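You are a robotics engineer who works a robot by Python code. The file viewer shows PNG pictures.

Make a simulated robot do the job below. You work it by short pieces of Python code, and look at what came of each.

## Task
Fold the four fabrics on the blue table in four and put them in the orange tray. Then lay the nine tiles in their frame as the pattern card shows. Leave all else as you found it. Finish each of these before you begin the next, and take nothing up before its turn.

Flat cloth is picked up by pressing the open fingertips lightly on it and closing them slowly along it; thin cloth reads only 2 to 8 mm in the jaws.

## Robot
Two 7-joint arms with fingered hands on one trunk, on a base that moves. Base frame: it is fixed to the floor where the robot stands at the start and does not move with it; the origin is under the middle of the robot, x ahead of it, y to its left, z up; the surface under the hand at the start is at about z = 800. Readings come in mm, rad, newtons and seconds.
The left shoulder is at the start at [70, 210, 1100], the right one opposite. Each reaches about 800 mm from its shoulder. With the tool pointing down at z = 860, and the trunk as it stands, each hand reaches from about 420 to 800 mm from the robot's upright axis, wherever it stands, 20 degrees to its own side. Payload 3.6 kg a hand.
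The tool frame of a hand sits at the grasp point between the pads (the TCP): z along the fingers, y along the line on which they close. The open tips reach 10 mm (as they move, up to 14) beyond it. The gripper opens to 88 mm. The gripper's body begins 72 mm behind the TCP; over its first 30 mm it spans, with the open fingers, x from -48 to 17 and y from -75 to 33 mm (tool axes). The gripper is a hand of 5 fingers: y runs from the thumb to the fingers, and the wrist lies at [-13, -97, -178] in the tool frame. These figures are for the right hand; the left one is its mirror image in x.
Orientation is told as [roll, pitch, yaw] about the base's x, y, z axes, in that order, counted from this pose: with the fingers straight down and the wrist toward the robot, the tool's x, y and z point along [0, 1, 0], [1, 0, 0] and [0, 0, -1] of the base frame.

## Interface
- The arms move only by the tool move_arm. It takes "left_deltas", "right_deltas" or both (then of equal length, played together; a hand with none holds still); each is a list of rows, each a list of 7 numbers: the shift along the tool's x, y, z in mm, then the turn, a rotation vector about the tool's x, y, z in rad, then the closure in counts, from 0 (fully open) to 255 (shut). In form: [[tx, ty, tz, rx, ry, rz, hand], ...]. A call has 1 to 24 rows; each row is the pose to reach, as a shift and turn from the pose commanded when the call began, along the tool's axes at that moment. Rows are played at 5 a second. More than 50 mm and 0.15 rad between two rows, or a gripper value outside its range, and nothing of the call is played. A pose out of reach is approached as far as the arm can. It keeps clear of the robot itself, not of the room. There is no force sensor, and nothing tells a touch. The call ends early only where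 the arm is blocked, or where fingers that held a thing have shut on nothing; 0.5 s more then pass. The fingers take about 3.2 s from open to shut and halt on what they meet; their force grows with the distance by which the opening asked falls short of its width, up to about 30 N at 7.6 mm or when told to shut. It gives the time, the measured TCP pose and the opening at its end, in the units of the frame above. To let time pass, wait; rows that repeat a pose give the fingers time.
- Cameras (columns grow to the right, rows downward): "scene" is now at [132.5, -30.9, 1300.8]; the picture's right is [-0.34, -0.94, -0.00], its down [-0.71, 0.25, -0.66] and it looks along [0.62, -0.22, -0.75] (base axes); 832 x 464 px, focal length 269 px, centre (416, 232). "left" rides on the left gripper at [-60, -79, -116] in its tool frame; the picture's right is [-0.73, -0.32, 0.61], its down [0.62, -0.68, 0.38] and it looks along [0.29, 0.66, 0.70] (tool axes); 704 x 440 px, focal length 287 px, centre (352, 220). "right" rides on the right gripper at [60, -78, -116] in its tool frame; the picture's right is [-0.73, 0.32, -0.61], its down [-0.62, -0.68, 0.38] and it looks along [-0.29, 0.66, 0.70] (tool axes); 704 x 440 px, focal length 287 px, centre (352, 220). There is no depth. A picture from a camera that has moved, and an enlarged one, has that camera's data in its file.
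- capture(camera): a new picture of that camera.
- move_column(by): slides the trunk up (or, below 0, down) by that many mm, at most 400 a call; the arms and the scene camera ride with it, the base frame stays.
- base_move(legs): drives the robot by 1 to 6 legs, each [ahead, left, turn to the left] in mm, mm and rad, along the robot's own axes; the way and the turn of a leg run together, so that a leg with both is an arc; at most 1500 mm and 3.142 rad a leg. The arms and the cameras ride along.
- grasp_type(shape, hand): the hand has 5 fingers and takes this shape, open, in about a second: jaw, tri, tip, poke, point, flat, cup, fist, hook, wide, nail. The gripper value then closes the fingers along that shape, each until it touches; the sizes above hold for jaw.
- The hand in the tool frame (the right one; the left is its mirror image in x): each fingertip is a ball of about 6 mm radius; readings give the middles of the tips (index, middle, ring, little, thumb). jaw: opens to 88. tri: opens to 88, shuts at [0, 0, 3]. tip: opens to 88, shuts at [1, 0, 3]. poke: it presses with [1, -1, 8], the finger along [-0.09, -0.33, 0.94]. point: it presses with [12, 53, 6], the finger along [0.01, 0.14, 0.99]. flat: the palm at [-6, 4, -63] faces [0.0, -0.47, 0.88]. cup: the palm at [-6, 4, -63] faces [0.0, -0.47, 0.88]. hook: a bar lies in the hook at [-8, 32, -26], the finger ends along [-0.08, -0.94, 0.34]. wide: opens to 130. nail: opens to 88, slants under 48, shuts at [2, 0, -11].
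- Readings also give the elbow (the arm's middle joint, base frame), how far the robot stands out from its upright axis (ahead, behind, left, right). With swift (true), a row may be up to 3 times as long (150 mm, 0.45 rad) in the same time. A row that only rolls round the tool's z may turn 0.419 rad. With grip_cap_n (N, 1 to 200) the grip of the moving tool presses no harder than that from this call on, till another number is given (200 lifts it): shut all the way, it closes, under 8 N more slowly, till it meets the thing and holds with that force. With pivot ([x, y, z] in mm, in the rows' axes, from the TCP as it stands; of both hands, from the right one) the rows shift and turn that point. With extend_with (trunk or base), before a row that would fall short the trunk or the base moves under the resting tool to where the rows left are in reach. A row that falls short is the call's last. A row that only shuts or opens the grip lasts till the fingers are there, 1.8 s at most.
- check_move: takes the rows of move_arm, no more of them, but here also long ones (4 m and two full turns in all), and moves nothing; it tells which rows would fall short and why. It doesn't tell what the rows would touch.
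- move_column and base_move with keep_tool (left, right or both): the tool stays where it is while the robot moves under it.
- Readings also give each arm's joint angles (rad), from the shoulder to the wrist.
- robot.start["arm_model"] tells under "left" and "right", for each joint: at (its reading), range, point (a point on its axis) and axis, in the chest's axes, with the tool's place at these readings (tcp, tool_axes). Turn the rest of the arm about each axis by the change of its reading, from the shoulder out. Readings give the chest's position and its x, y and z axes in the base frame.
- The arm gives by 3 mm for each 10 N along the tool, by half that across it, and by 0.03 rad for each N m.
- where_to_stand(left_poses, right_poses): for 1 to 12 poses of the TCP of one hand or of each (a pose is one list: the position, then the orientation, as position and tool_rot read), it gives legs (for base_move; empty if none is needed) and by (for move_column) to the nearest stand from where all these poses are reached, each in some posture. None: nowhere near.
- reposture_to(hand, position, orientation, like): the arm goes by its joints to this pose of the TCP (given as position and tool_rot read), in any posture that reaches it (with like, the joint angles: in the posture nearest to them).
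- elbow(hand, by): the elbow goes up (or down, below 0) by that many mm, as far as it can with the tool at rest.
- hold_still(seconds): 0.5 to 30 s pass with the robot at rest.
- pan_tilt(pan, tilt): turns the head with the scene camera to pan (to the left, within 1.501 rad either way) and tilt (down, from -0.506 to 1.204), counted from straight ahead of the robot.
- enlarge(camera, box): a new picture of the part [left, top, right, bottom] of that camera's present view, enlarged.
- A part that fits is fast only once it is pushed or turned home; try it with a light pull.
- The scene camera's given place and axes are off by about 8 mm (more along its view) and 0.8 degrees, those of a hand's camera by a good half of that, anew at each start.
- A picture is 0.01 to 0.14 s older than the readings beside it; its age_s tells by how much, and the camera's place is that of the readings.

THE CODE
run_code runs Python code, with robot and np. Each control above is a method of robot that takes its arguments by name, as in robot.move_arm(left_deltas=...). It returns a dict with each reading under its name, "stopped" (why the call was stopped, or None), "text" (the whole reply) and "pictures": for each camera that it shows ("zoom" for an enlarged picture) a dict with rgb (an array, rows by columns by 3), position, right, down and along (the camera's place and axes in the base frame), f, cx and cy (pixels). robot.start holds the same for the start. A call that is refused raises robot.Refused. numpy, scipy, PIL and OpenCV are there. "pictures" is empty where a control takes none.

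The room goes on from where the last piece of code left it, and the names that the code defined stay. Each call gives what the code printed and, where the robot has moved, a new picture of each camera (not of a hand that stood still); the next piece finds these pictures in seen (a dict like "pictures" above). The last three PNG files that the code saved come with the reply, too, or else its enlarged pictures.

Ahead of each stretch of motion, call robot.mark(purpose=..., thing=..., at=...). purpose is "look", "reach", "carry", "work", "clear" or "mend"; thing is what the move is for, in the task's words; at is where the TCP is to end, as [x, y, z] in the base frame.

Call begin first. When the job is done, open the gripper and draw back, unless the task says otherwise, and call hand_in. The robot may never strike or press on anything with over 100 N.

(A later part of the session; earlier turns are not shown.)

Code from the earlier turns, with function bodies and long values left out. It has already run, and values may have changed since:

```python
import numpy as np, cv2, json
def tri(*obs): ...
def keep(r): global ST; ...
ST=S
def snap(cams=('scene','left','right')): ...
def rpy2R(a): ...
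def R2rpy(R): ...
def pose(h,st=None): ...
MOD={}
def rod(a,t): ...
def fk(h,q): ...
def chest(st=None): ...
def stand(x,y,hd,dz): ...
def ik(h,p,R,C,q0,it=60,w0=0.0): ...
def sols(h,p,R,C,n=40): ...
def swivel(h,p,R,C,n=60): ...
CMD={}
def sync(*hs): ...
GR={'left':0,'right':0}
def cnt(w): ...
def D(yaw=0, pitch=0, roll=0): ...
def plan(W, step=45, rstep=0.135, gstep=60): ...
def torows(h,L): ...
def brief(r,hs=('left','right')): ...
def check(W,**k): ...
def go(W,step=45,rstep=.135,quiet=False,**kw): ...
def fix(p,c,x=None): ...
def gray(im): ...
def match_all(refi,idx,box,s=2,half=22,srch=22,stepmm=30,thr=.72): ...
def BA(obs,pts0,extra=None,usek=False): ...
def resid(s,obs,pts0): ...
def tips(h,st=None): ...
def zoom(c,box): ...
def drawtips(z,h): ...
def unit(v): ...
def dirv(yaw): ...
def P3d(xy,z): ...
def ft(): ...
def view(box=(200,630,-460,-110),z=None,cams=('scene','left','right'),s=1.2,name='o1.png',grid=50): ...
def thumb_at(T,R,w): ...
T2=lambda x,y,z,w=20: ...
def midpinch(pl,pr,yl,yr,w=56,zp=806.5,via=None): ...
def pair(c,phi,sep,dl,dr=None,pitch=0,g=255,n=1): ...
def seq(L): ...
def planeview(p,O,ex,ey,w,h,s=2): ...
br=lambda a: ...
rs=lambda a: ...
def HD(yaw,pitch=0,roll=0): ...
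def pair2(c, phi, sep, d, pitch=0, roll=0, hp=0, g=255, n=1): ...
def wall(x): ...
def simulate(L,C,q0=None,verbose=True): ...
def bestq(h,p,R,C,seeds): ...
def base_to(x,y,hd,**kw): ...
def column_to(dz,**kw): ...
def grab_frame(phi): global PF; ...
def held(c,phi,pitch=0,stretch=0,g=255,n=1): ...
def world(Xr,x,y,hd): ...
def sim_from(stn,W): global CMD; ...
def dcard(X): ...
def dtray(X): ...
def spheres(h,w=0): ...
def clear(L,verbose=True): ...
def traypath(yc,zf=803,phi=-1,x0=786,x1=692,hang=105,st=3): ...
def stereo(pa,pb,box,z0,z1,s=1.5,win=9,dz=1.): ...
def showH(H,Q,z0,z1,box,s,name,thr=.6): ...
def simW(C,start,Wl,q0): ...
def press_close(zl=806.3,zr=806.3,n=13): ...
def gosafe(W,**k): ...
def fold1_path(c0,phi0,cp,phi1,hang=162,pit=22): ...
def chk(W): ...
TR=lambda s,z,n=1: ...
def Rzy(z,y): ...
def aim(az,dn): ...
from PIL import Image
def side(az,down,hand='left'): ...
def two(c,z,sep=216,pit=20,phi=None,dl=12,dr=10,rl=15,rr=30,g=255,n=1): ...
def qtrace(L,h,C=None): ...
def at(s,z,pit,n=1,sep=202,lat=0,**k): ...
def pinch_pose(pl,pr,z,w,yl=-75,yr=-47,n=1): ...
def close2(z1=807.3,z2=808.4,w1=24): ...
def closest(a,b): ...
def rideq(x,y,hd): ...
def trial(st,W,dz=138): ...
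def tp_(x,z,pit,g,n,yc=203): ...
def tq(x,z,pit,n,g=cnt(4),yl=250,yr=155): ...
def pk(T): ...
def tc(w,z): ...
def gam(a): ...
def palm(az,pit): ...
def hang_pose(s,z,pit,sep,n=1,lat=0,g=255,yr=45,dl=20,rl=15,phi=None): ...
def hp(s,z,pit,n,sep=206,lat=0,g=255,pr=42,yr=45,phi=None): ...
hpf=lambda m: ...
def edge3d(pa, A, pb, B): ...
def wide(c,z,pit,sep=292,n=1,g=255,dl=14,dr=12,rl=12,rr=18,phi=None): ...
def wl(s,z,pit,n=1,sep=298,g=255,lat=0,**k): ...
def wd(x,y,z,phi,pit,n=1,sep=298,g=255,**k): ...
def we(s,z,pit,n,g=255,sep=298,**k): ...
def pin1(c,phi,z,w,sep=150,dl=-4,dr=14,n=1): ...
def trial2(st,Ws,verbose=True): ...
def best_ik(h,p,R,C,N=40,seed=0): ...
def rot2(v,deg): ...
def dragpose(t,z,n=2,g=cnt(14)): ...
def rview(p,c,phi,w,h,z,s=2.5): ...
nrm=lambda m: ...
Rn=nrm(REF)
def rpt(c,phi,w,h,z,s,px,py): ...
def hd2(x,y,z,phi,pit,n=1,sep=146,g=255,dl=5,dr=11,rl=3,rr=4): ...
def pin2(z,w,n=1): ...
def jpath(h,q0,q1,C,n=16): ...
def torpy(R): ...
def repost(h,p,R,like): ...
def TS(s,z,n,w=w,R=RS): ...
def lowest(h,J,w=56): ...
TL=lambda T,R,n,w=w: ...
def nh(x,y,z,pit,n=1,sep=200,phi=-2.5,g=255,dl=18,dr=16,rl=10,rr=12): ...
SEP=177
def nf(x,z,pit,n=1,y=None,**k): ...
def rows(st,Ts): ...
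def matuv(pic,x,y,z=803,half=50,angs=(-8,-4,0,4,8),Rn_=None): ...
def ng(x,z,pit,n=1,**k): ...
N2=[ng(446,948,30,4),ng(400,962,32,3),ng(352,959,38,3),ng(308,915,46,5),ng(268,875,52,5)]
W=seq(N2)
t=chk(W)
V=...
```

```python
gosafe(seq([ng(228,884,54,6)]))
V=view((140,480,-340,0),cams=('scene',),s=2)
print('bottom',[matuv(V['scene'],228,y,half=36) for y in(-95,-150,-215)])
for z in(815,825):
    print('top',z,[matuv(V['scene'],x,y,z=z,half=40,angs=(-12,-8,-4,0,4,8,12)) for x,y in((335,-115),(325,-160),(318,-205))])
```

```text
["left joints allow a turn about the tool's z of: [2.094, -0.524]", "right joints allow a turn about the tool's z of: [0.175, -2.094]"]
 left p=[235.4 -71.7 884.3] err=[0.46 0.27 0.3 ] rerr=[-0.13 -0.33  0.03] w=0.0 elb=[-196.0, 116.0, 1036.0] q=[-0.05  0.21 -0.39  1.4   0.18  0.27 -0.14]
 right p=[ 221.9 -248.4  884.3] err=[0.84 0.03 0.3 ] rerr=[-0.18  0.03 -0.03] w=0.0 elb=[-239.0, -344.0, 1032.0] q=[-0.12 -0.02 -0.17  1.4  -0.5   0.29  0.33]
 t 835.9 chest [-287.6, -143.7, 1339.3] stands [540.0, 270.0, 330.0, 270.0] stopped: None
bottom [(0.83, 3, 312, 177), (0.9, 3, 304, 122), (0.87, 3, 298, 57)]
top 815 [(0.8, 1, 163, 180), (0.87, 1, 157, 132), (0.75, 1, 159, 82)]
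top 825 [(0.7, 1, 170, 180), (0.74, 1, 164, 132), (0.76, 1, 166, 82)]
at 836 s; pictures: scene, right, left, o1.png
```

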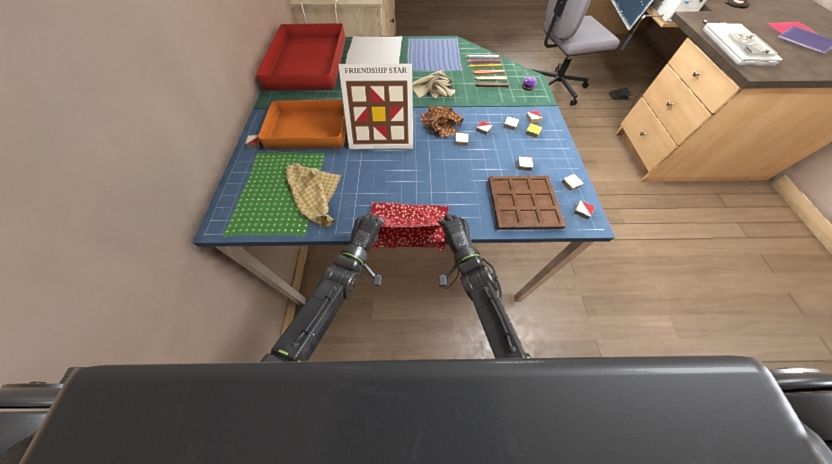

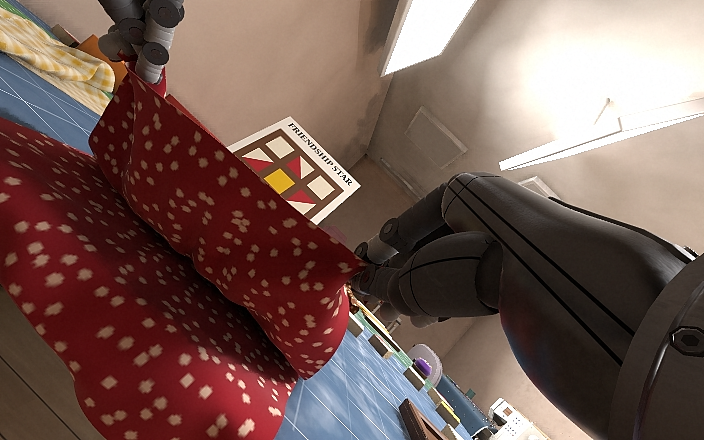

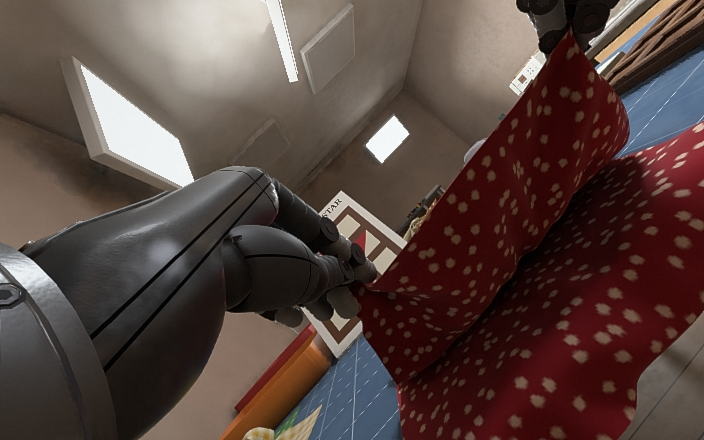

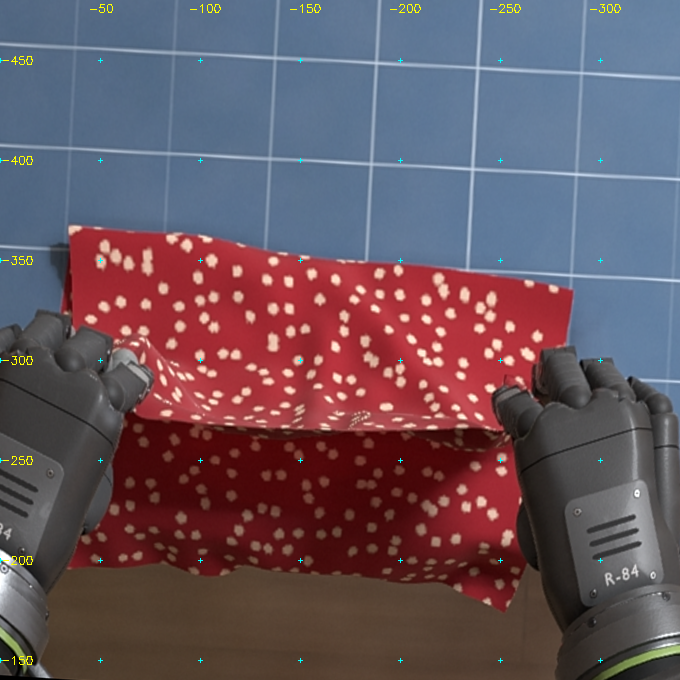

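```python
W=seq([ng(208,858,57,3,sep=179),ng(190,830,60,3,sep=180),ng(183,818,62,2,sep=180)]);t=chk(W);print(t)
if 'every row' in t:
    gosafe(W,quiet=True)
    robot.mark(purpose='clear',thing='red fabric',at=[140,-250,825])
    gosafe({h:[(None,None,cnt(40),1),(None,None,None,1)] for h in CMD});ft()
    Zs3=zoom('scene',[350,190,480,275]);Image.fromarray(gam(Zs3['rgb'])).save('b.png')
```

```text
every row is in reach
["left joints allow a turn about the tool's z of: [4.014, -0.873]", "right joints allow a turn about the tool's z of: [0.349, -1.571]"]
["left joints allow a turn about the tool's z of: [4.014, -0.873]", "right joints allow a turn about the tool's z of: [0.349, -1.571]"]
 left p=[190.4 -65.3 818.8] err=[0.34 0.68 0.8 ] rerr=[-0.01 -0.29 -0.  ] w=42.0 elb=[-191.0, 97.0, 1034.0] q=[-0.03  0.15 -0.43  0.99  0.14  0.77 -0.17]
 right p=[ 175.7 -245.4  818.8] err=[-0.24  0.02  0.8 ] rerr=[0.12 0.09 0.09] w=40.4 elb=[-227.0, -344.0, 1032.0] q=[-0.09 -0.02 -0.2   0.99 -0.16  0.77 -0.05]
 t 843.3 chest [-288.1, -143.6, 1339.4] stands [500.0, 270.0, 310.0, 270.0] stopped: None
left [[-4.7, 25.5, 3.0], [9.0, 25.3, 3.2], [23.1, 25.4, 0.6], [34.8, 28.4, -10.1], [0.0, -26.4, 2.5]] z [837.8 840.1 844.1 854.2 795.4]
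right [[5.3, 26.0, 2.5], [-8.4, 25.9, 3.3], [-22.8, 25.9, -0.3], [-35.6, 28.5, -10.0], [-0.7, -27.3, 2.5]] z [838.8 840.2 844.1 853.  794.5]
at 843 s; pictures: scene, right, left, b.png
```

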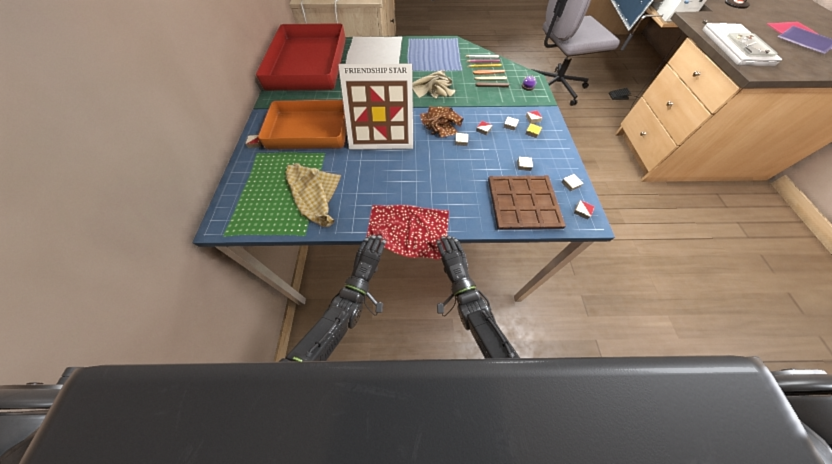

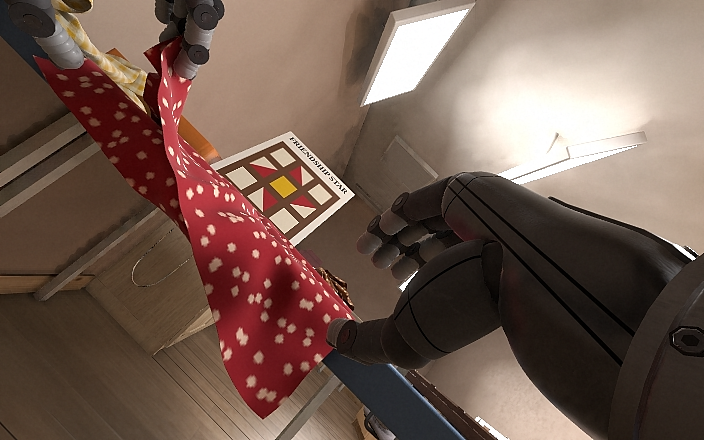

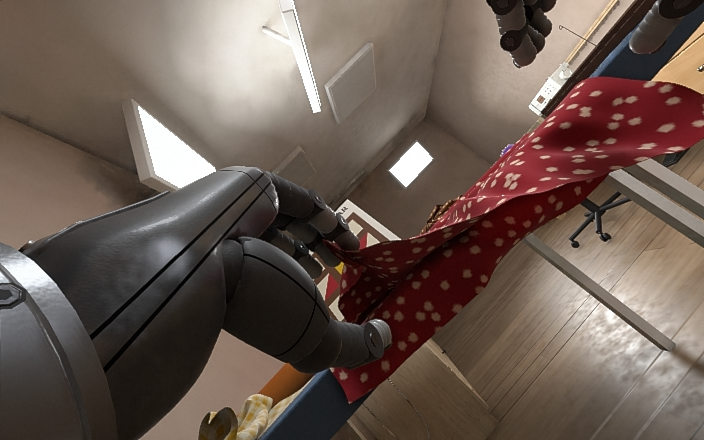

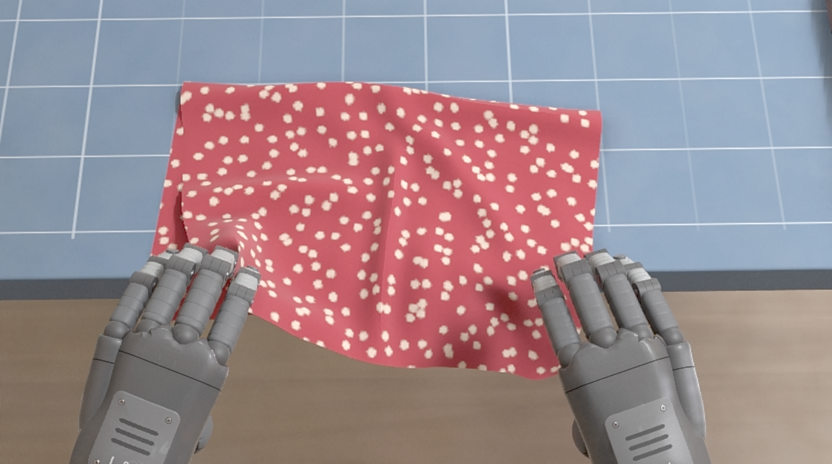

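```python
a=CMD['left'][0].copy();b=CMD['right'][0].copy()
gosafe({'left':[(a+[-16,16,-10],None,None,3)],'right':[(b+[-50,-8,6],None,None,3)]},quiet=True)
keep(robot.grasp_type(shape='tip',hand='left'));GR['left']=0;ft()
Zs3=zoom('scene',[350,190,480,275]);Image.fromarray(gam(Zs3['rgb'])).save('b.png')
```

```text
["left joints allow a turn about the tool's z of: [4.014, -1.047]", "right joints allow a turn about the tool's z of: [0.524, -1.571]"]
left [[-0.3, 49.0, 2.2], [6.9, -3.6, -36.9], [20.4, -5.7, -44.8], [30.9, -8.2, -47.3], [0.6, -49.6, 0.8]] z [848.5 825.6 830.3 831.5 766.5]
right [[5.3, 26.0, 2.5], [-8.4, 25.9, 3.3], [-22.8, 25.9, -0.3], [-35.6, 28.5, -10.0], [-0.7, -27.3, 2.5]] z [844.6 846.  849.9 858.8 800.1]
at 846 s; pictures: scene, right, left, b.png
```

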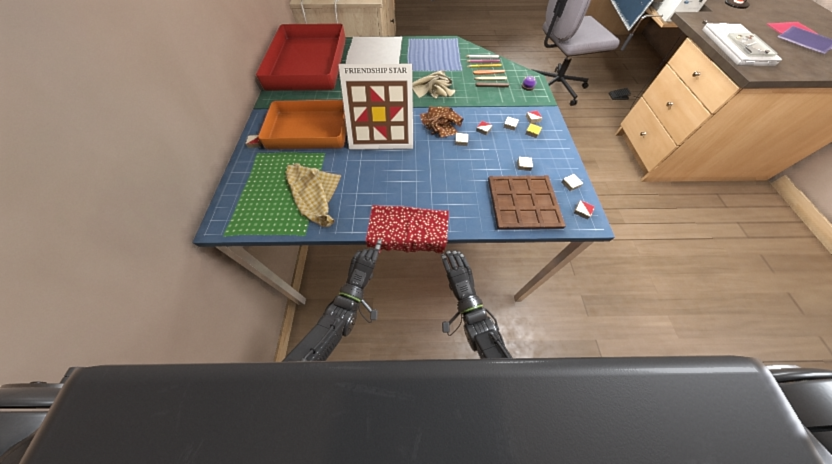

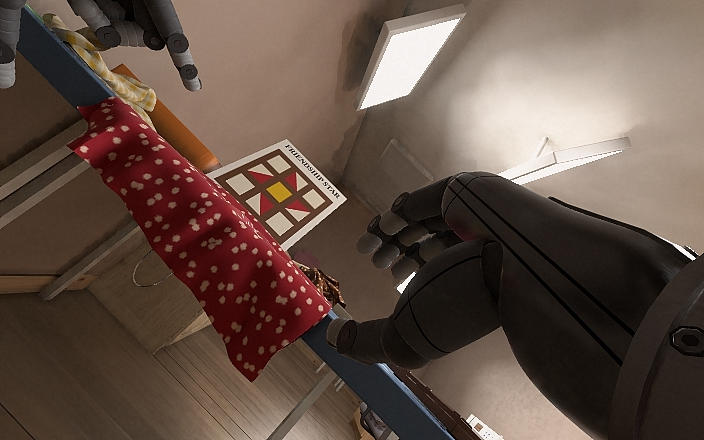

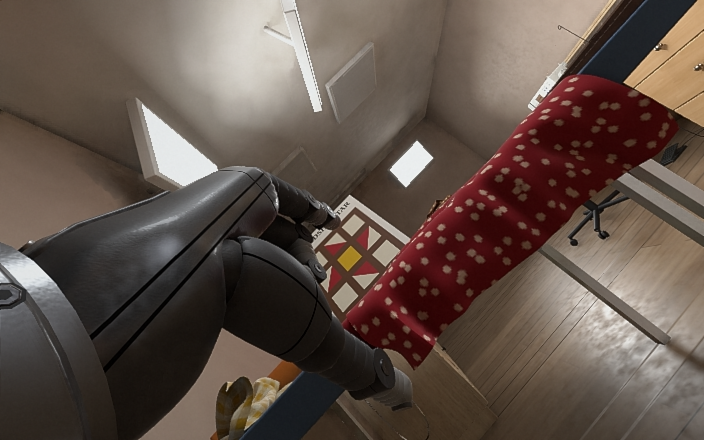

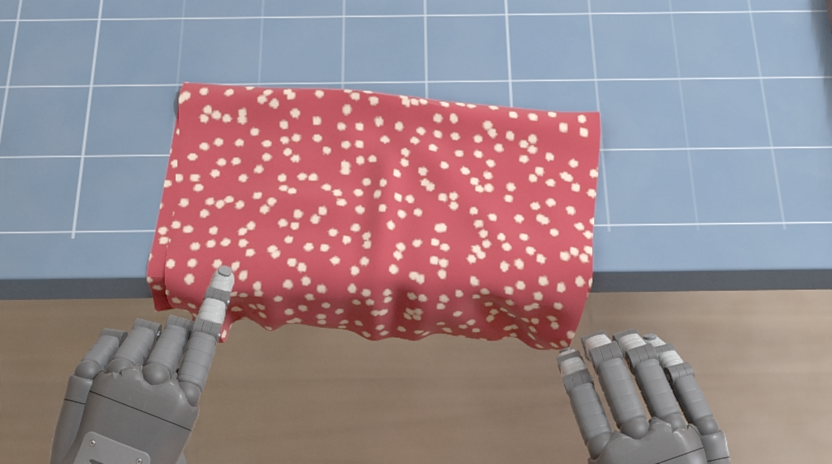

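```python
import inspect
from PIL import Image
ims=[]
for c in ['scene','left','right']:
    r=robot.capture(camera=c)
    p=list(r['pictures'].values())[0]
    Image.fromarray(p['rgb']).save(f'cap_{c}.png')
print(r['text'])
```

```text
taken
at 847 s; pictures: cap_scene.png, cap_left.png, cap_right.png
```

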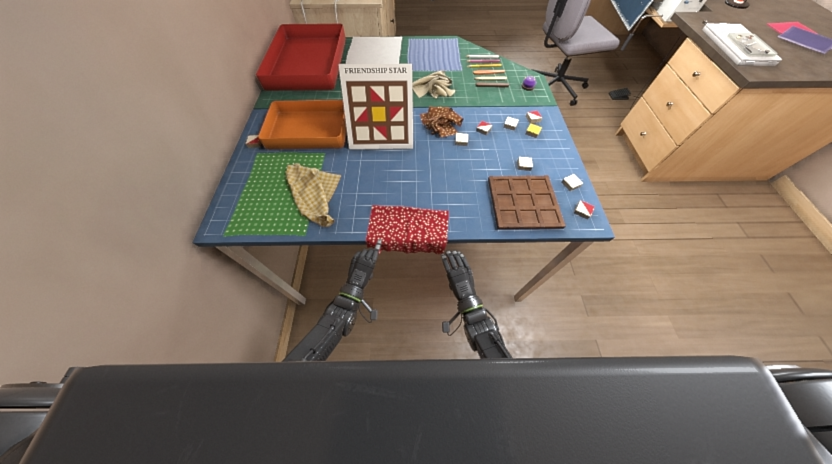

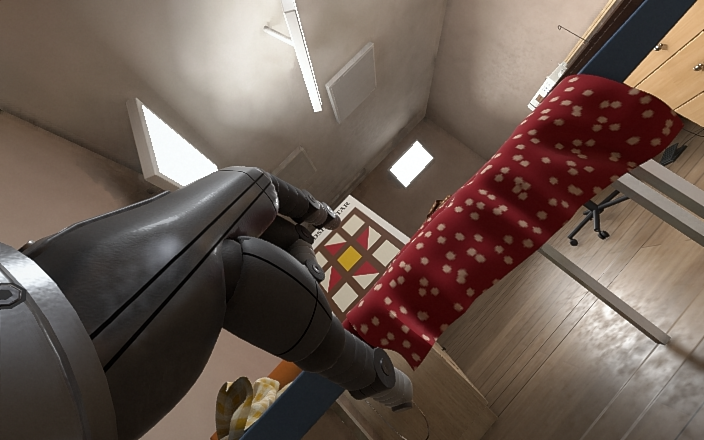

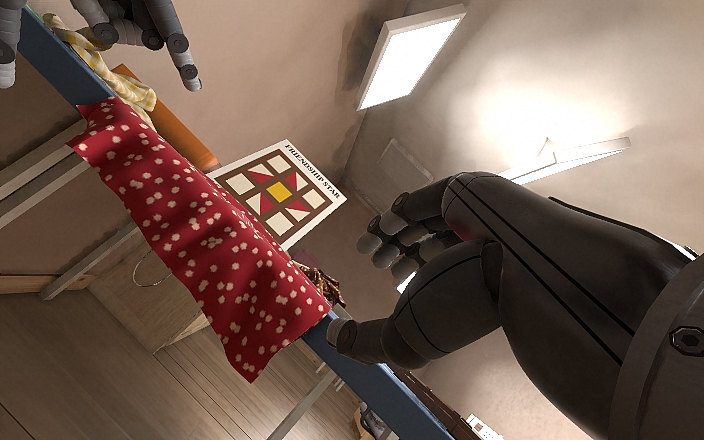

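```python
z=zoom('scene',[340,180,480,270]);Image.fromarray(z['rgb']).save('z1.png')
z2=zoom('scene',[200,80,620,270]);Image.fromarray(z2['rgb']).save('z2.png')
o=view((150,420,-340,20),cams=('scene',),s=2.5)
```

```text
at 847 s; pictures: z1.png, z2.png, o1.png
```

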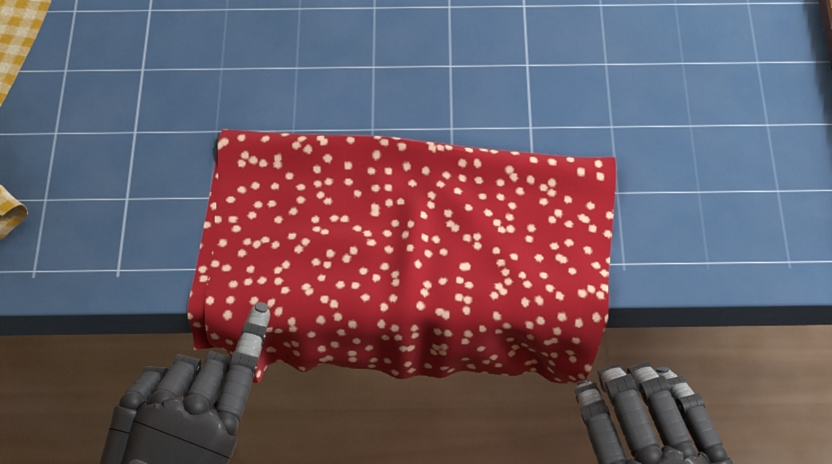

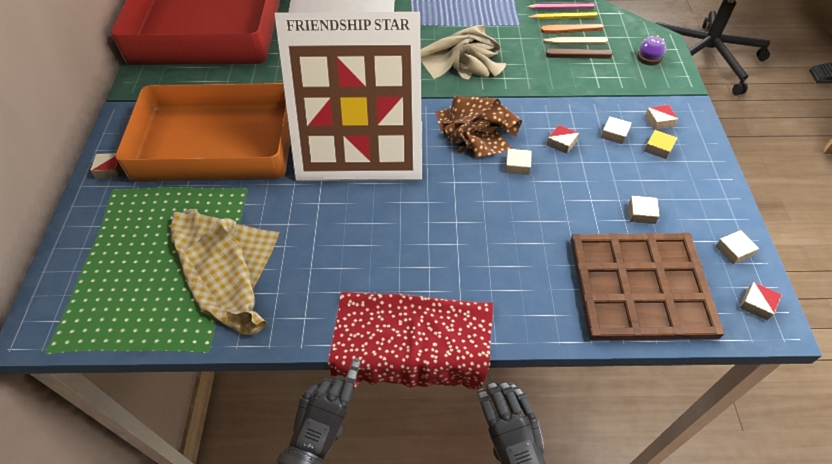

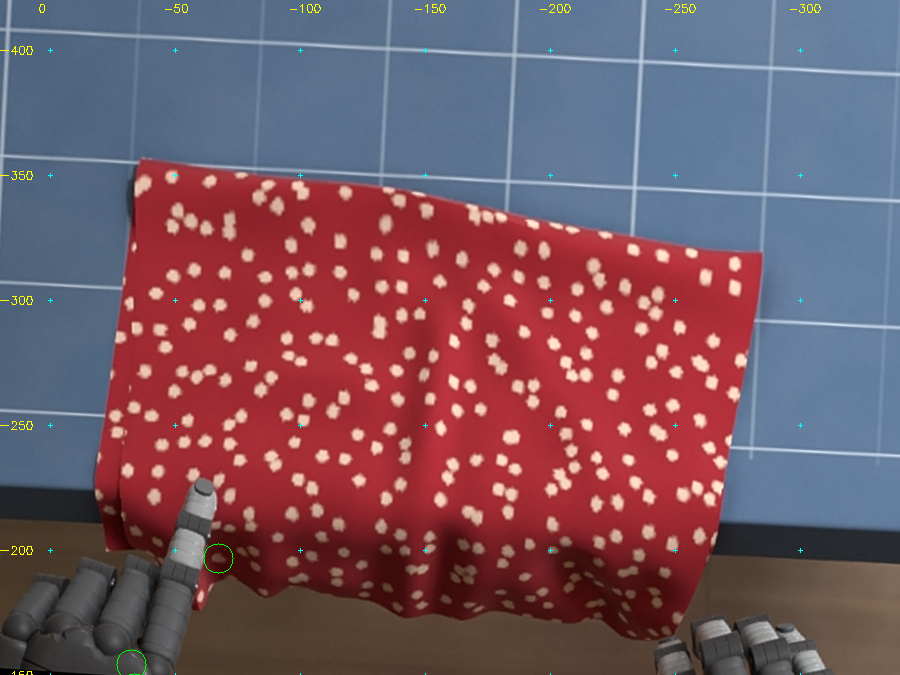

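```python
pL=fix(robot.capture(camera='left')['pictures']['left'],'left');pR=fix(robot.capture(camera='right')['pictures']['right'],'right')
zl=zoom('left',[320,50,704,390]);zr=zoom('right',[40,80,360,400])
Image.fromarray(zl['rgb']).save('z1.png');Image.fromarray(zr['rgb']).save('z2.png')
print(pL['position'],pR['position'],zl['rgb'].shape,zr['rgb'].shape)
```

```text
[ 22.31 -53.48 792.62] [ -26.85 -220.78  804.67] (440, 704, 3) (440, 704, 3)
at 847 s; pictures: z1.png, z2.png
```

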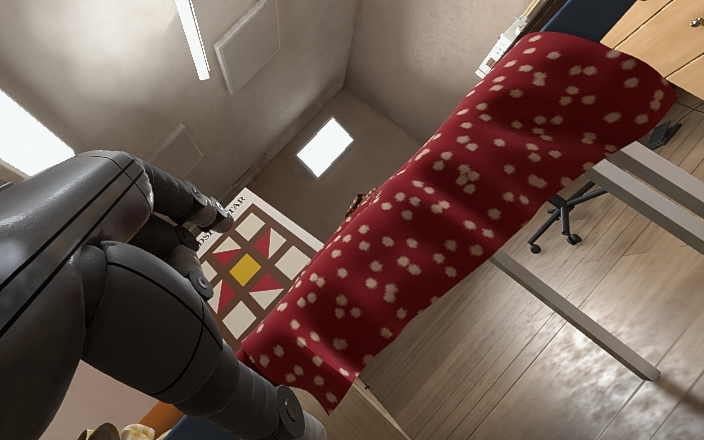

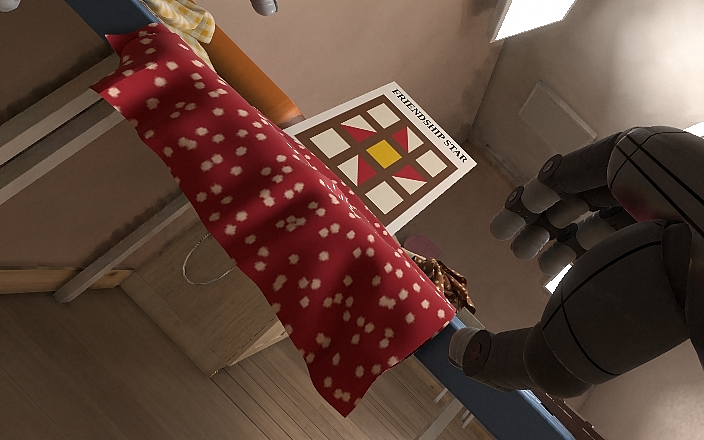

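```python
def front(p,x,y1,y0,z1,z0,s=3): return planeview(p,[x,y1,z1],np.array([0,-1.,0]),np.array([0,0,-1.]),y1-y0,z1-z0,s)
def fstereo(pa,pb,xs,y1,y0,z1,z0,s=3,win=7):
    cs=[]
    for x in xs:
        a=front(pa,x,y1,y0,z1,z0,s)[...,1].astype(np.float32);b=front(pb,x,y1,y0,z1,z0,s)[...,1].astype(np.float32)
        a=np.log(a+10);b=np.log(b+10);f=lambda m:cv2.GaussianBlur(m,(0,0),win*s/2)
        a=cv2.GaussianBlur(a,(0,0),1);b=cv2.GaussianBlur(b,(0,0),1)
        ma,mb=f(a),f(b);cs.append((f(a*b)-ma*mb)/np.sqrt(np.maximum(f(a*a)-ma*ma,1e-4)*np.maximum(f(b*b)-mb*mb,1e-4)))
    cs=np.array(cs);return np.array(xs)[cs.argmax(0)],cs.max(0)
def showF(H,Q,y1,y0,z1,z0,s,lo,hi,thr=.6):
    im=cv2.applyColorMap(np.clip((H-lo)/(hi-lo)*255,0,255).astype(np.uint8),cv2.COLORMAP_TURBO)[...,::-1].copy();im[Q<thr]=0
    for z in range(int(np.ceil(z0/10))*10,z1,10):
        for y in range(int(np.ceil(y0/15))*15,y1,15):
            r,c=int((z1-z)*s),int((y1-y)*s)
            if 0<=r<H.shape[0] and 0<=c<H.shape[1] and Q[r,c]>thr: cv2.putText(im,str(int(H[r,c])),(c-12,r+4),0,.4,(255,255,255),1)
    return im
def fgrid(im,y1,y0,z1,z0,s):
    im=im.copy()
    for z in range(int(np.ceil(z0/20))*20,z1,20):
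        cv2.putText(im,str(z),(2,int((z1-z)*s)+4),0,.4,(255,255,0),1)
        for y in range(int(np.ceil(y0/20))*20,y1,20): cv2.drawMarker(im,(int((y1-y)*s),int((z1-z)*s)),(0,255,255),cv2.MARKER_CROSS,5,1)
    for y in range(int(np.ceil(y0/40))*40,y1,40): cv2.putText(im,str(y),(int((y1-y)*s)-14,10),0,.4,(255,255,0),1)
    return im
B=(0,-300,830,730)
H,Q=fstereo(zl,zr,np.arange(160,235,1.),*B)
Image.fromarray(np.vstack([fgrid(front(zl,190,*B),*B,3),fgrid(front(zr,190,*B),*B,3),showF(H,Q,*B,3,165,230)])).save('o1.png')
```

```text
at 847 s; pictures: o1.png
```

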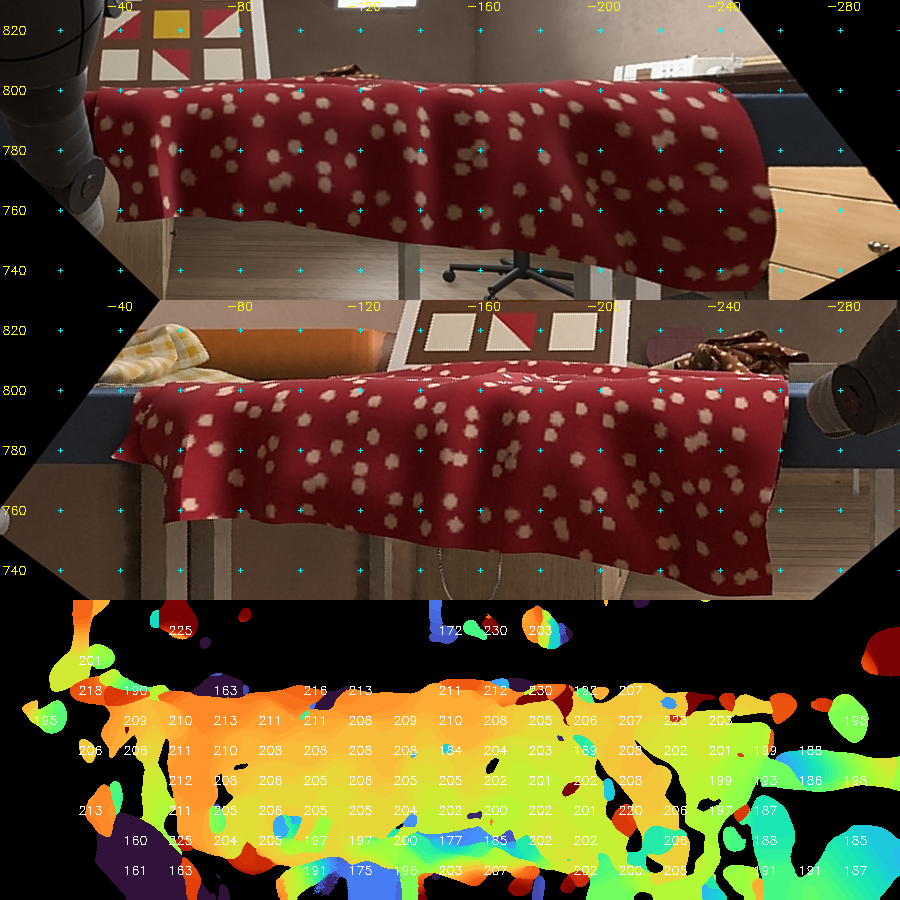

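```python
print(MOD['left']['rng'].T,MOD['right']['rng'].T)
def scoop(y,yaw,pit,rim=212,roll=0):
    R=D(yaw,pit,roll);e=dirv(-4)
    P=[(-30,722,88),(26,724,88),(20,740,80),(10,753,68),(-7,763,56),(-20,778,42),(-26,794,28)]
    return [(thumb_at(np.array([rim,y,z])+e*dx,R,w),R,cnt(w)) for dx,z,w in P]
def reach(h,poses,st,q0=None):
    C=stand(st[0],st[1],np.radians(st[2]),st[3]);q=np.array(q0 if q0 is not None else ST[h+'_joint angles']);me=0;mg=9;m=MOD[h]['rng'];wy=999
    for p in poses:
        q,e,pts=ik(h,p[0],p[1],C,q,it=80);me=max(me,e);mg=min(mg,np.minimum(q-m[:,0],m[:,1]-q).min());wy=min(wy,min(wall(a[0])-a[1] for a in pts[[3,5]])-65)
    return round(me,1),round(float(mg),2),q.round(2),round(wy)
for st in [(-287,-144,-2.9,240),(-287,-144,-2.9,150),(-287,-144,-2.9,50),(-200,-100,-20,150),(-200,-100,-20,50)]:
    for yaw,pit in [(0,75),(0,85),(10,85)]:
        print(st,yaw,pit,reach('right',scoop(-147,yaw,pit),st))
```

```text
[[-1.15 -0.4  -2.57  0.03 -2.86 -1.41 -3.  ]
 [ 2.97  2.57  2.57  2.51  2.86  1.41  3.  ]] [[-1.15 -0.4  -2.57  0.03 -2.86 -1.41 -3.  ]
 [ 2.97  2.57  2.57  2.51  2.86  1.41  3.  ]]
(-287, -144, -2.9, 240) 0 75 (np.float64(115.8), 0.03, array([ 0.31, -0.34,  0.19,  0.06, -0.23,  1.38, -0.32]), 606)
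(-287, -144, -2.9, 240) 0 85 (np.float64(150.2), 0.03, array([ 0.13, -0.26, -0.3 ,  0.41,  0.13,  1.38, -0.33]), 618)
(-287, -144, -2.9, 240) 10 85 (np.float64(150.2), 0.03, array([ 0.1 , -0.27, -0.02,  0.48, -0.29,  1.32, -0.13]), 643)
(-287, -144, -2.9, 150) 0 75 (np.float64(29.8), 0.03, array([-0.07, -0.37, -0.11,  0.89, -0.12,  1.09, -0.31]), 593)
(-287, -144, -2.9, 150) 0 85 (np.float64(62.4), 0.03, array([ 0.08, -0.31, -0.2 ,  0.61,  0.  ,  1.38, -0.34]), 596)
(-287, -144, -2.9, 150) 10 85 (np.float64(53.5), 0.03, array([ 0.11, -0.23, -0.31,  0.59, -0.  ,  1.37, -0.21]), 625)
(-287, -144, -2.9, 50) 0 75 (np.float64(0.0), 0.03, array([-0.29, -0.37, -0.27,  1.47, -0.08,  0.7 , -0.37]), 593)
(-287, -144, -2.9, 50) 0 85 (np.float64(0.0), 0.03, array([-0.21, -0.37, -0.22,  1.29, -0.15,  0.98, -0.3 ]), 593)
(-287, -144, -2.9, 50) 10 85 (np.float64(0.0), 0.15, array([-0.19, -0.24, -0.29,  1.35, -0.17,  0.9 , -0.14]), 624)
(-200, -100, -20, 150) 0 75 (np.float64(3.9), 0.03, array([-0.26, -0.25, -0.41,  1.06, -0.13,  1.04, -0.24]), 593)
(-200, -100, -20, 150) 0 85 (np.float64(46.5), 0.03, array([-0.09, -0.24, -0.51,  0.74, -0.  ,  1.37, -0.29]), 593)
(-200, -100, -20, 150) 10 85 (np.float64(37.4), 0.03, array([-0.07, -0.13, -0.61,  0.82, -0.01,  1.3 , -0.16]), 625)
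(-200, -100, -20, 50) 0 75 (np.float64(0.0), 0.09, array([-0.48, -0.25, -0.47,  1.59, -0.26,  0.69, -0.18]), 593)
(-200, -100, -20, 50) 0 85 (np.float64(0.0), 0.09, array([-0.4 , -0.25, -0.44,  1.42, -0.26,  0.96, -0.17]), 593)
(-200, -100, -20, 50) 10 85 (np.float64(0.0), 0.19, array([-0.34, -0.12, -0.5 ,  1.47, -0.26,  0.9 , -0.01]), 624)
at 847 s; pictures: none, as the robot has not moved
```

```python
import itertools,time
t0=time.time()
res=[]
QL=np.array([0.3,0.5,-0.5,1.2,0,0,0]);QR=np.array([-0.2,0.1,-0.3,1.3,0,0.8,0])
sc=scoop(-147,0,80)
for x,y,hd,dz in itertools.product([-260,-200,-140],[-50,50,150],[-15,-30,-45],[50,100,150]):
    st=(x,y,hd,dz)
    a=reach('right',[sc[0],sc[1],sc[-1]],st,QR)
    if a[0]>3: continue
    b=reach('left',[(np.array([328,-159,803.]),D(-85,0.3,-4))],st,QL)
    res.append((st,a[:2],b))
    print(st,a[:3],b[:3])
print(time.time()-t0)
```

```text
,  1.69, -0.91, -0.97]))
(-260, 150, -15, 100) (np.float64(0.0), 0.28, array([-0.09,  0.2 , -0.22,  1.27,  0.08,  0.91,  0.12])) (np.float64(84.8), 0.04, array([ 1.11, -0.36, -1.29,  0.12,  1.73, -0.85, -1.04]))
(-260, 150, -30, 50) (np.float64(0.0), 0.4, array([ 0.05,  0.14, -0.44,  1.34, -0.01,  0.72,  0.19])) (np.float64(0.0), 0.55, array([ 1.2 ,  0.14, -1.34,  0.63,  1.66, -0.86, -0.66]))
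(-200, -50, -15, 50) (np.float64(0.0), 0.25, array([-0.43, -0.1 , -0.4 ,  1.63, -0.07,  0.79, -0.2 ])) (np.float64(0.0), 0.6, array([ 1.15,  0.52, -1.47,  1.42,  1.56, -0.82, -0.45]))
(-200, -50, -15, 100) (np.float64(0.0), 0.23, array([-0.36, -0.11, -0.37,  1.39, -0.06,  0.95, -0.19])) (np.float64(0.0), 0.72, array([ 1.13,  0.48, -1.59,  1.3 ,  1.64, -0.7 , -0.55]))
(-200, -50, -30, 50) (np.float64(0.0), 0.18, array([-0.32, -0.11, -0.58,  1.5 , -0.16,  0.75, -0.12])) (np.float64(0.0), 0.65, array([ 1.01,  0.93, -1.35,  1.7 ,  1.46, -0.76, -0.3 ]))
(-200, -50, -30, 100) (np.float64(0.0), 0.13, array([-0.24, -0.14, -0.55,  1.24, -0.14,  0.93, -0.13])) (np.float64(0.0), 0.79, array([ 1.01,  0.88, -1.49,  1.59,  1.51, -0.62, -0.38]))
(-200, -50, -45, 50) (np.float64(0.0), 0.07, array([-0.22, -0.15, -0.77,  1.35, -0.22,  0.74, -0.04])) (np.float64(0.0), 0.62, array([ 0.69,  1.33, -1.12,  1.89,  1.47, -0.62, -0.24]))
(-200, 50, -15, 50) (np.float64(0.0), 0.44, array([-0.4 ,  0.09, -0.27,  1.7 ,  0.02,  0.75, -0.04])) (np.float64(0.0), 0.52, array([ 1.11,  0.19, -1.36,  1.11,  1.44, -0.89, -0.44]))
(-200, 50, -15, 100) (np.float64(0.0), 0.34, array([-0.33,  0.07, -0.28,  1.46,  0.02,  0.92, -0.04])) (np.float64(0.0), 0.54, array([ 1.08,  0.14, -1.44,  0.97,  1.54, -0.78, -0.56]))
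(-200, 50, -15, 150) (np.float64(0.0), 0.08, array([-0.23,  0.05, -0.28,  1.17,  0.02,  1.1 , -0.03])) (np.float64(0.0), 0.45, array([ 1.03,  0.05, -1.5 ,  0.74,  1.69, -0.7 , -0.77]))
(-200, 50, -30, 50) (np.float64(0.0), 0.36, array([-0.23,  0.07, -0.49,  1.57, -0.08,  0.71,  0.03])) (np.float64(0.0), 0.58, array([ 1.04,  0.62, -1.31,  1.46,  1.35, -0.84, -0.22]))
(-200, 50, -30, 100) (np.float64(0.0), 0.3, array([-0.17,  0.04, -0.48,  1.32, -0.07,  0.89,  0.03])) (np.float64(0.0), 0.7, array([ 1.01,  0.58, -1.41,  1.35,  1.4 , -0.71, -0.29]))
(-200, 50, -45, 50) (np.float64(0.0), 0.22, array([-0.08, -0.  , -0.7 ,  1.4 , -0.16,  0.7 ,  0.12])) (np.float64(0.0), 0.64, array([ 0.83,  1.02, -1.14,  1.72,  1.3 , -0.77, -0.08]))
(-200, 50, -45, 100) (np.float64(0.4), 0.05, array([-0.02, -0.05, -0.67,  1.13, -0.16,  0.89,  0.1 ])) (np.float64(0.0), 0.77, array([ 0.82,  0.97, -1.25,  1.61,  1.3 , -0.64, -0.14]))
(-200, 150, -15, 50) (np.float64(0.0), 0.5, array([-0.35,  0.28, -0.15,  1.66,  0.11,  0.77,  0.11])) (np.float64(0.0), 0.08, array([ 1.17, -0.33, -1.18,  0.33,  1.47, -0.9 , -0.78]))
(-200, 150, -15, 100) (np.float64(0.0), 0.32, array([-0.27,  0.25, -0.19,  1.42,  0.09,  0.94,  0.12])) (np.float64(65.5), 0.03, array([ 1.12, -0.37, -1.23,  0.06,  1.63, -0.82, -1.01]))
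(-200, 150, -15, 150) (np.float64(2.2), 0.03, array([-0.17,  0.19, -0.18,  1.12,  0.03,  1.13,  0.15])) (np.float64(74.4), 0.03, array([ 1.02, -0.37, -1.27,  0.06,  1.68, -0.75, -1.08]))
(-200, 150, -30, 50) (np.float64(0.0), 0.52, array([-0.12,  0.24, -0.4 ,  1.52, -0.  ,  0.73,  0.19])) (np.float64(0.0), 0.54, array([ 1.08,  0.28, -1.26,  1.08,  1.32, -0.87, -0.29]))
(-200, 150, -30, 100) (np.float64(0.0), 0.28, array([-0.06,  0.19, -0.42,  1.27, -0.01,  0.91,  0.18])) (np.float64(0.0), 0.62, array([ 1.05,  0.22, -1.33,  0.92,  1.41, -0.76, -0.4 ]))
(-200, 150, -45, 50) (np.float64(0.0), 0.33, array([ 0.08,  0.13, -0.64,  1.33, -0.1 ,  0.74,  0.28])) (np.float64(0.0), 0.57, array([ 0.95,  0.7 , -1.16,  1.43,  1.24, -0.85, -0.08]))
(-140, -50, -15, 50) (np.float64(0.0), 0.3, array([-0.6 , -0.04, -0.41,  1.73, -0.08,  0.86, -0.2 ])) (np.float64(0.0), 0.53, array([ 1.  ,  0.58, -1.35,  1.69,  1.29, -0.89, -0.21]))
(-140, -50, -15, 100) (np.float64(0.0), 0.25, array([-0.52, -0.06, -0.38,  1.49, -0.07,  1.02, -0.19])) (np.float64(0.0), 0.66, array([ 0.98,  0.55, -1.46,  1.58,  1.3 , -0.75, -0.27]))
(-140, -50, -15, 150) (np.float64(0.0), 0.03, array([-0.4 , -0.08, -0.36,  1.2 , -0.06,  1.19, -0.19])) (np.float64(0.0), 0.8, array([ 0.98,  0.5 , -1.58,  1.43,  1.38, -0.61, -0.37]))
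(-140, -50, -30, 50) (np.float64(0.0), 0.28, array([-0.48, -0.02, -0.58,  1.64, -0.17,  0.79, -0.12])) (np.float64(0.0), 0.59, array([ 0.81,  0.95, -1.19,  1.93,  1.21, -0.83, -0.07]))
(-140, -50, -30, 100) (np.float64(0.0), 0.23, array([-0.4 , -0.05, -0.56,  1.4 , -0.16,  0.96, -0.12])) (np.float64(0.0), 0.7, array([ 0.8 ,  0.91, -1.3 ,  1.82,  1.18, -0.7 , -0.12]))
(-140, -50, -45, 50) (np.float64(0.0), 0.22, array([-0.36, -0.02, -0.77,  1.53, -0.24,  0.75, -0.03])) (np.float64(0.0), 0.4, array([ 0.43,  1.34, -0.92,  2.11,  1.17, -0.63,  0.05]))
(-140, -50, -45, 100) (np.float64(0.0), 0.15, array([-0.3 , -0.07, -0.73,  1.28, -0.23,  0.93, -0.04])) (np.float64(0.0), 0.52, array([ 0.42,  1.26, -1.02,  2.  ,  1.1 , -0.54,  0.03]))
(-140, 50, -15, 50) (np.float64(0.0), 0.45, array([-0.57,  0.14, -0.26,  1.8 ,  0.02,  0.83, -0.05])) (np.float64(0.0), 0.45, array([ 0.98,  0.25, -1.28,  1.41,  1.18, -0.96, -0.19]))
(-140, 50, -15, 100) (np.float64(0.0), 0.29, array([-0.49,  0.12, -0.27,  1.56,  0.02,  0.99, -0.04])) (np.float64(0.0), 0.58, array([ 0.95,  0.23, -1.35,  1.29,  1.21, -0.84, -0.27]))
(-140, 50, -15, 150) (np.float64(0.0), 0.08, array([-0.38,  0.09, -0.28,  1.28,  0.02,  1.16, -0.04])) (np.float64(0.0), 0.58, array([ 0.93,  0.18, -1.45,  1.13,  1.3 , -0.71, -0.38]))
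(-140, 50, -30, 50) (np.float64(0.0), 0.45, array([-0.39,  0.15, -0.46,  1.71, -0.08,  0.75,  0.04])) (np.float64(0.0), 0.47, array([ 0.87,  0.63, -1.17,  1.7 ,  1.1 , -0.94, -0.01]))
(-140, 50, -30, 100) (np.float64(0.0), 0.34, array([-0.33,  0.12, -0.46,  1.47, -0.07,  0.92,  0.03])) (np.float64(0.0), 0.6, array([ 0.84,  0.6 , -1.25,  1.59,  1.09, -0.81, -0.06]))
(-140, 50, -30, 150) (np.float64(0.0), 0.08, array([-0.23,  0.07, -0.46,  1.17, -0.08,  1.11,  0.02])) (np.float64(0.0), 0.74, array([ 0.83,  0.56, -1.35,  1.45,  1.12, -0.67, -0.13]))
(-140, 50, -45, 50) (np.float64(0.0), 0.37, array([-0.22,  0.12, -0.67,  1.58, -0.17,  0.71,  0.14])) (np.float64(0.0), 0.55, array([ 0.63,  0.99, -0.97,  1.93,  1.05, -0.87,  0.13]))
(-140, 50, -45, 100) (np.float64(0.0), 0.29, array([-0.17,  0.08, -0.66,  1.33, -0.16,  0.89,  0.12])) (np.float64(0.0), 0.67, array([ 0.6 ,  0.95, -1.05,  1.82,  1.01, -0.75,  0.09]))
(-140, 150, -15, 50) (np.float64(0.0), 0.43, array([-0.53,  0.32, -0.11,  1.76,  0.13,  0.85,  0.1 ])) (np.float64(0.0), 0.28, array([ 1.01, -0.12, -1.2 ,  0.94,  1.14, -0.95, -0.33]))
(-140, 150, -15, 100) (np.float64(0.0), 0.26, array([-0.44,  0.29, -0.16,  1.52,  0.11,  1.01,  0.11])) (np.float64(0.0), 0.23, array([ 0.98, -0.17, -1.25,  0.76,  1.21, -0.84, -0.46]))
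(-140, 150, -15, 150) (np.float64(0.0), 0.05, array([-0.33,  0.25, -0.19,  1.23,  0.09,  1.18,  0.12])) (np.float64(0.0), 0.08, array([ 0.95, -0.32, -1.26,  0.4 ,  1.39, -0.72, -0.75]))
(-140, 150, -30, 50) (np.float64(0.0), 0.5, array([-0.29,  0.32, -0.36,  1.66,  0.01,  0.77,  0.19])) (np.float64(0.0), 0.45, array([ 0.95,  0.3 , -1.16,  1.35,  1.05, -0.97, -0.06]))
(-140, 150, -30, 100) (np.float64(0.0), 0.31, array([-0.22,  0.27, -0.38,  1.42,  0.  ,  0.94,  0.18])) (np.float64(0.0), 0.57, array([ 0.91,  0.27, -1.22,  1.22,  1.08, -0.84, -0.13]))
(-140, 150, -30, 150) (np.float64(2.0), 0.03, array([-0.12,  0.23, -0.44,  1.12,  0.02,  1.13,  0.16])) (np.float64(0.0), 0.62, array([ 0.89,  0.21, -1.3 ,  1.05,  1.15, -0.71, -0.23]))
(-140, 150, -45, 50) (np.float64(0.0), 0.49, array([-0.06,  0.25, -0.6 ,  1.52, -0.09,  0.74,  0.29])) (np.float64(0.0), 0.45, array([ 0.8 ,  0.68, -1.02,  1.64,  1.  , -0.96,  0.11]))
(-140, 150, -45, 100) (np.float64(0.0), 0.27, array([-0.01,  0.19, -0.61,  1.26, -0.09,  0.92,  0.27])) (np.float64(0.0), 0.58, array([ 0.76,  0.64, -1.09,  1.53,  0.98, -0.83,  0.07]))
1.2141599655151367
at 847 s; pictures: none, as the robot has not moved
```

```python
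def sp(c,phi,z,pl=0,pr=40,sep=140,dl=8,dr=-6,rollr=0):
    # drape held along the line perpendicular to facing phi; left pinch at left end, right flat clamp at right end
    u=dirv(phi+90)*sep/2;c=P3d(c,z)
    return {'left':(c+u,D(phi+dl,pl,-4),255),'right':(c-u,D(phi+90+dr,pr,rollr),255)}
def path_d(yc):
    return [sp((260,-153),-95,808,pr=45,dr=5),sp((260,-153),-95,950,pr=45,dr=5),sp((200,(yc-153)/2),-50,950,dl=0,dr=0),sp((135,yc),-3,940,dl=-8,dr=-10),sp((140,yc),-3,850,dl=-8,dr=-10),sp((300,yc),-3,825,dl=-8,dr=-10,pr=30)]
for st in [(-200,-50,-10,70),(-200,-50,0,70),(-230,-80,0,70),(-200,-100,0,70),(-200,-100,10,70),(-160,-100,0,70)]:
    for yc in (-150,-250):
        P=path_d(yc)
        print(st,yc,'R',reach('right',[sc[0],sc[1],sc[-1]]+[p['right'] for p in P],st,QR)[:3],'L',reach('left',[p['left'] for p in P],st,QL)[:3])
```

```text
(-200, -50, -10, 70) -150 R (np.float64(17.4), 0.03, array([ 0.56,  0.5 , -0.6 ,  1.31,  1.82, -1.19, -1.39])) L (np.float64(16.2), 0.03, array([ 1.81,  0.28, -2.45,  1.92,  0.63, -0.87,  2.2 ]))
(-200, -50, -10, 70) -250 R (np.float64(0.0), 0.03, array([ 0.63,  0.59, -0.54,  1.08,  1.94, -1.38, -1.57])) L (np.float64(0.0), 0.05, array([ 1.73,  0.02, -2.33,  1.66,  0.85, -0.9 ,  2.11]))
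(-200, -50, 0, 70) -150 R (np.float64(94.4), 0.03, array([-1.12,  2.54,  0.11,  1.76,  1.08,  0.83,  0.34])) L (np.float64(0.0), 0.05, array([ 1.7 ,  0.14, -2.29,  1.75,  0.72, -0.86,  1.98]))
(-200, -50, 0, 70) -250 R (np.float64(27.2), 0.03, array([ 0.49,  0.93, -0.65,  1.26, -0.86,  1.19,  1.49])) L (np.float64(0.0), 0.04, array([ 1.63, -0.13, -2.22,  1.47,  0.9 , -0.89,  1.89]))
(-230, -80, 0, 70) -150 R (np.float64(29.1), 0.03, array([ 0.82,  0.85, -1.19,  1.38, -0.72,  0.8 ,  1.55])) L (np.float64(0.0), 0.04, array([ 1.6 ,  0.29, -2.16,  1.7 ,  0.72, -0.86,  1.75]))
(-230, -80, 0, 70) -250 R (np.float64(96.0), 0.03, array([-1.12,  2.54,  0.  ,  1.59,  1.01,  0.99,  0.45])) L (np.float64(0.0), 0.04, array([ 1.58, -0.01, -2.15,  1.45,  0.86, -0.88,  1.75]))
(-200, -100, 0, 70) -150 R (np.float64(58.1), 0.03, array([ 0.69,  0.87, -1.07,  1.54,  2.27, -0.73, -1.47])) L (np.float64(16.5), 0.03, array([ 1.67,  0.33, -2.27,  1.85,  0.63, -0.87,  1.9 ]))
(-200, -100, 0, 70) -250 R (np.float64(44.4), 0.03, array([ 0.49,  0.91, -0.72,  1.39,  2.24, -1.05, -1.57])) L (np.float64(0.0), 0.04, array([ 1.67,  0.  , -2.25,  1.63,  0.81, -0.88,  1.95]))
(-200, -100, 10, 70) -150 R (np.float64(80.2), 0.03, array([ 0.36,  1.07, -0.77,  1.67,  2.32, -0.68, -1.51])) L (np.float64(0.0), 0.04, array([ 1.57,  0.16, -2.12,  1.68,  0.72, -0.86,  1.68]))
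(-200, -100, 10, 70) -250 R (np.float64(60.3), 0.03, array([ 0.08,  1.06, -0.33,  1.51,  2.31, -1.01, -1.62])) L (np.float64(0.0), 0.04, array([ 1.57, -0.16, -2.14,  1.45,  0.86, -0.87,  1.73]))
(-160, -100, 0, 70) -150 R (np.float64(86.7), 0.03, array([ 0.49,  0.92, -0.9 ,  1.71, -1.01,  0.71,  1.76])) L (np.float64(49.9), 0.03, array([ 1.85,  0.16, -2.5 ,  1.99,  0.54, -0.84,  2.29]))
(-160, -100, 0, 70) -250 R (np.float64(70.9), 0.03, array([ 0.32,  1.  , -0.63,  1.56, -0.89,  0.98,  1.58])) L (np.float64(0.0), 0.04, array([ 1.78, -0.08, -2.36,  1.77,  0.77, -0.88,  2.19]))
at 847 s; pictures: none, as the robot has not moved
```

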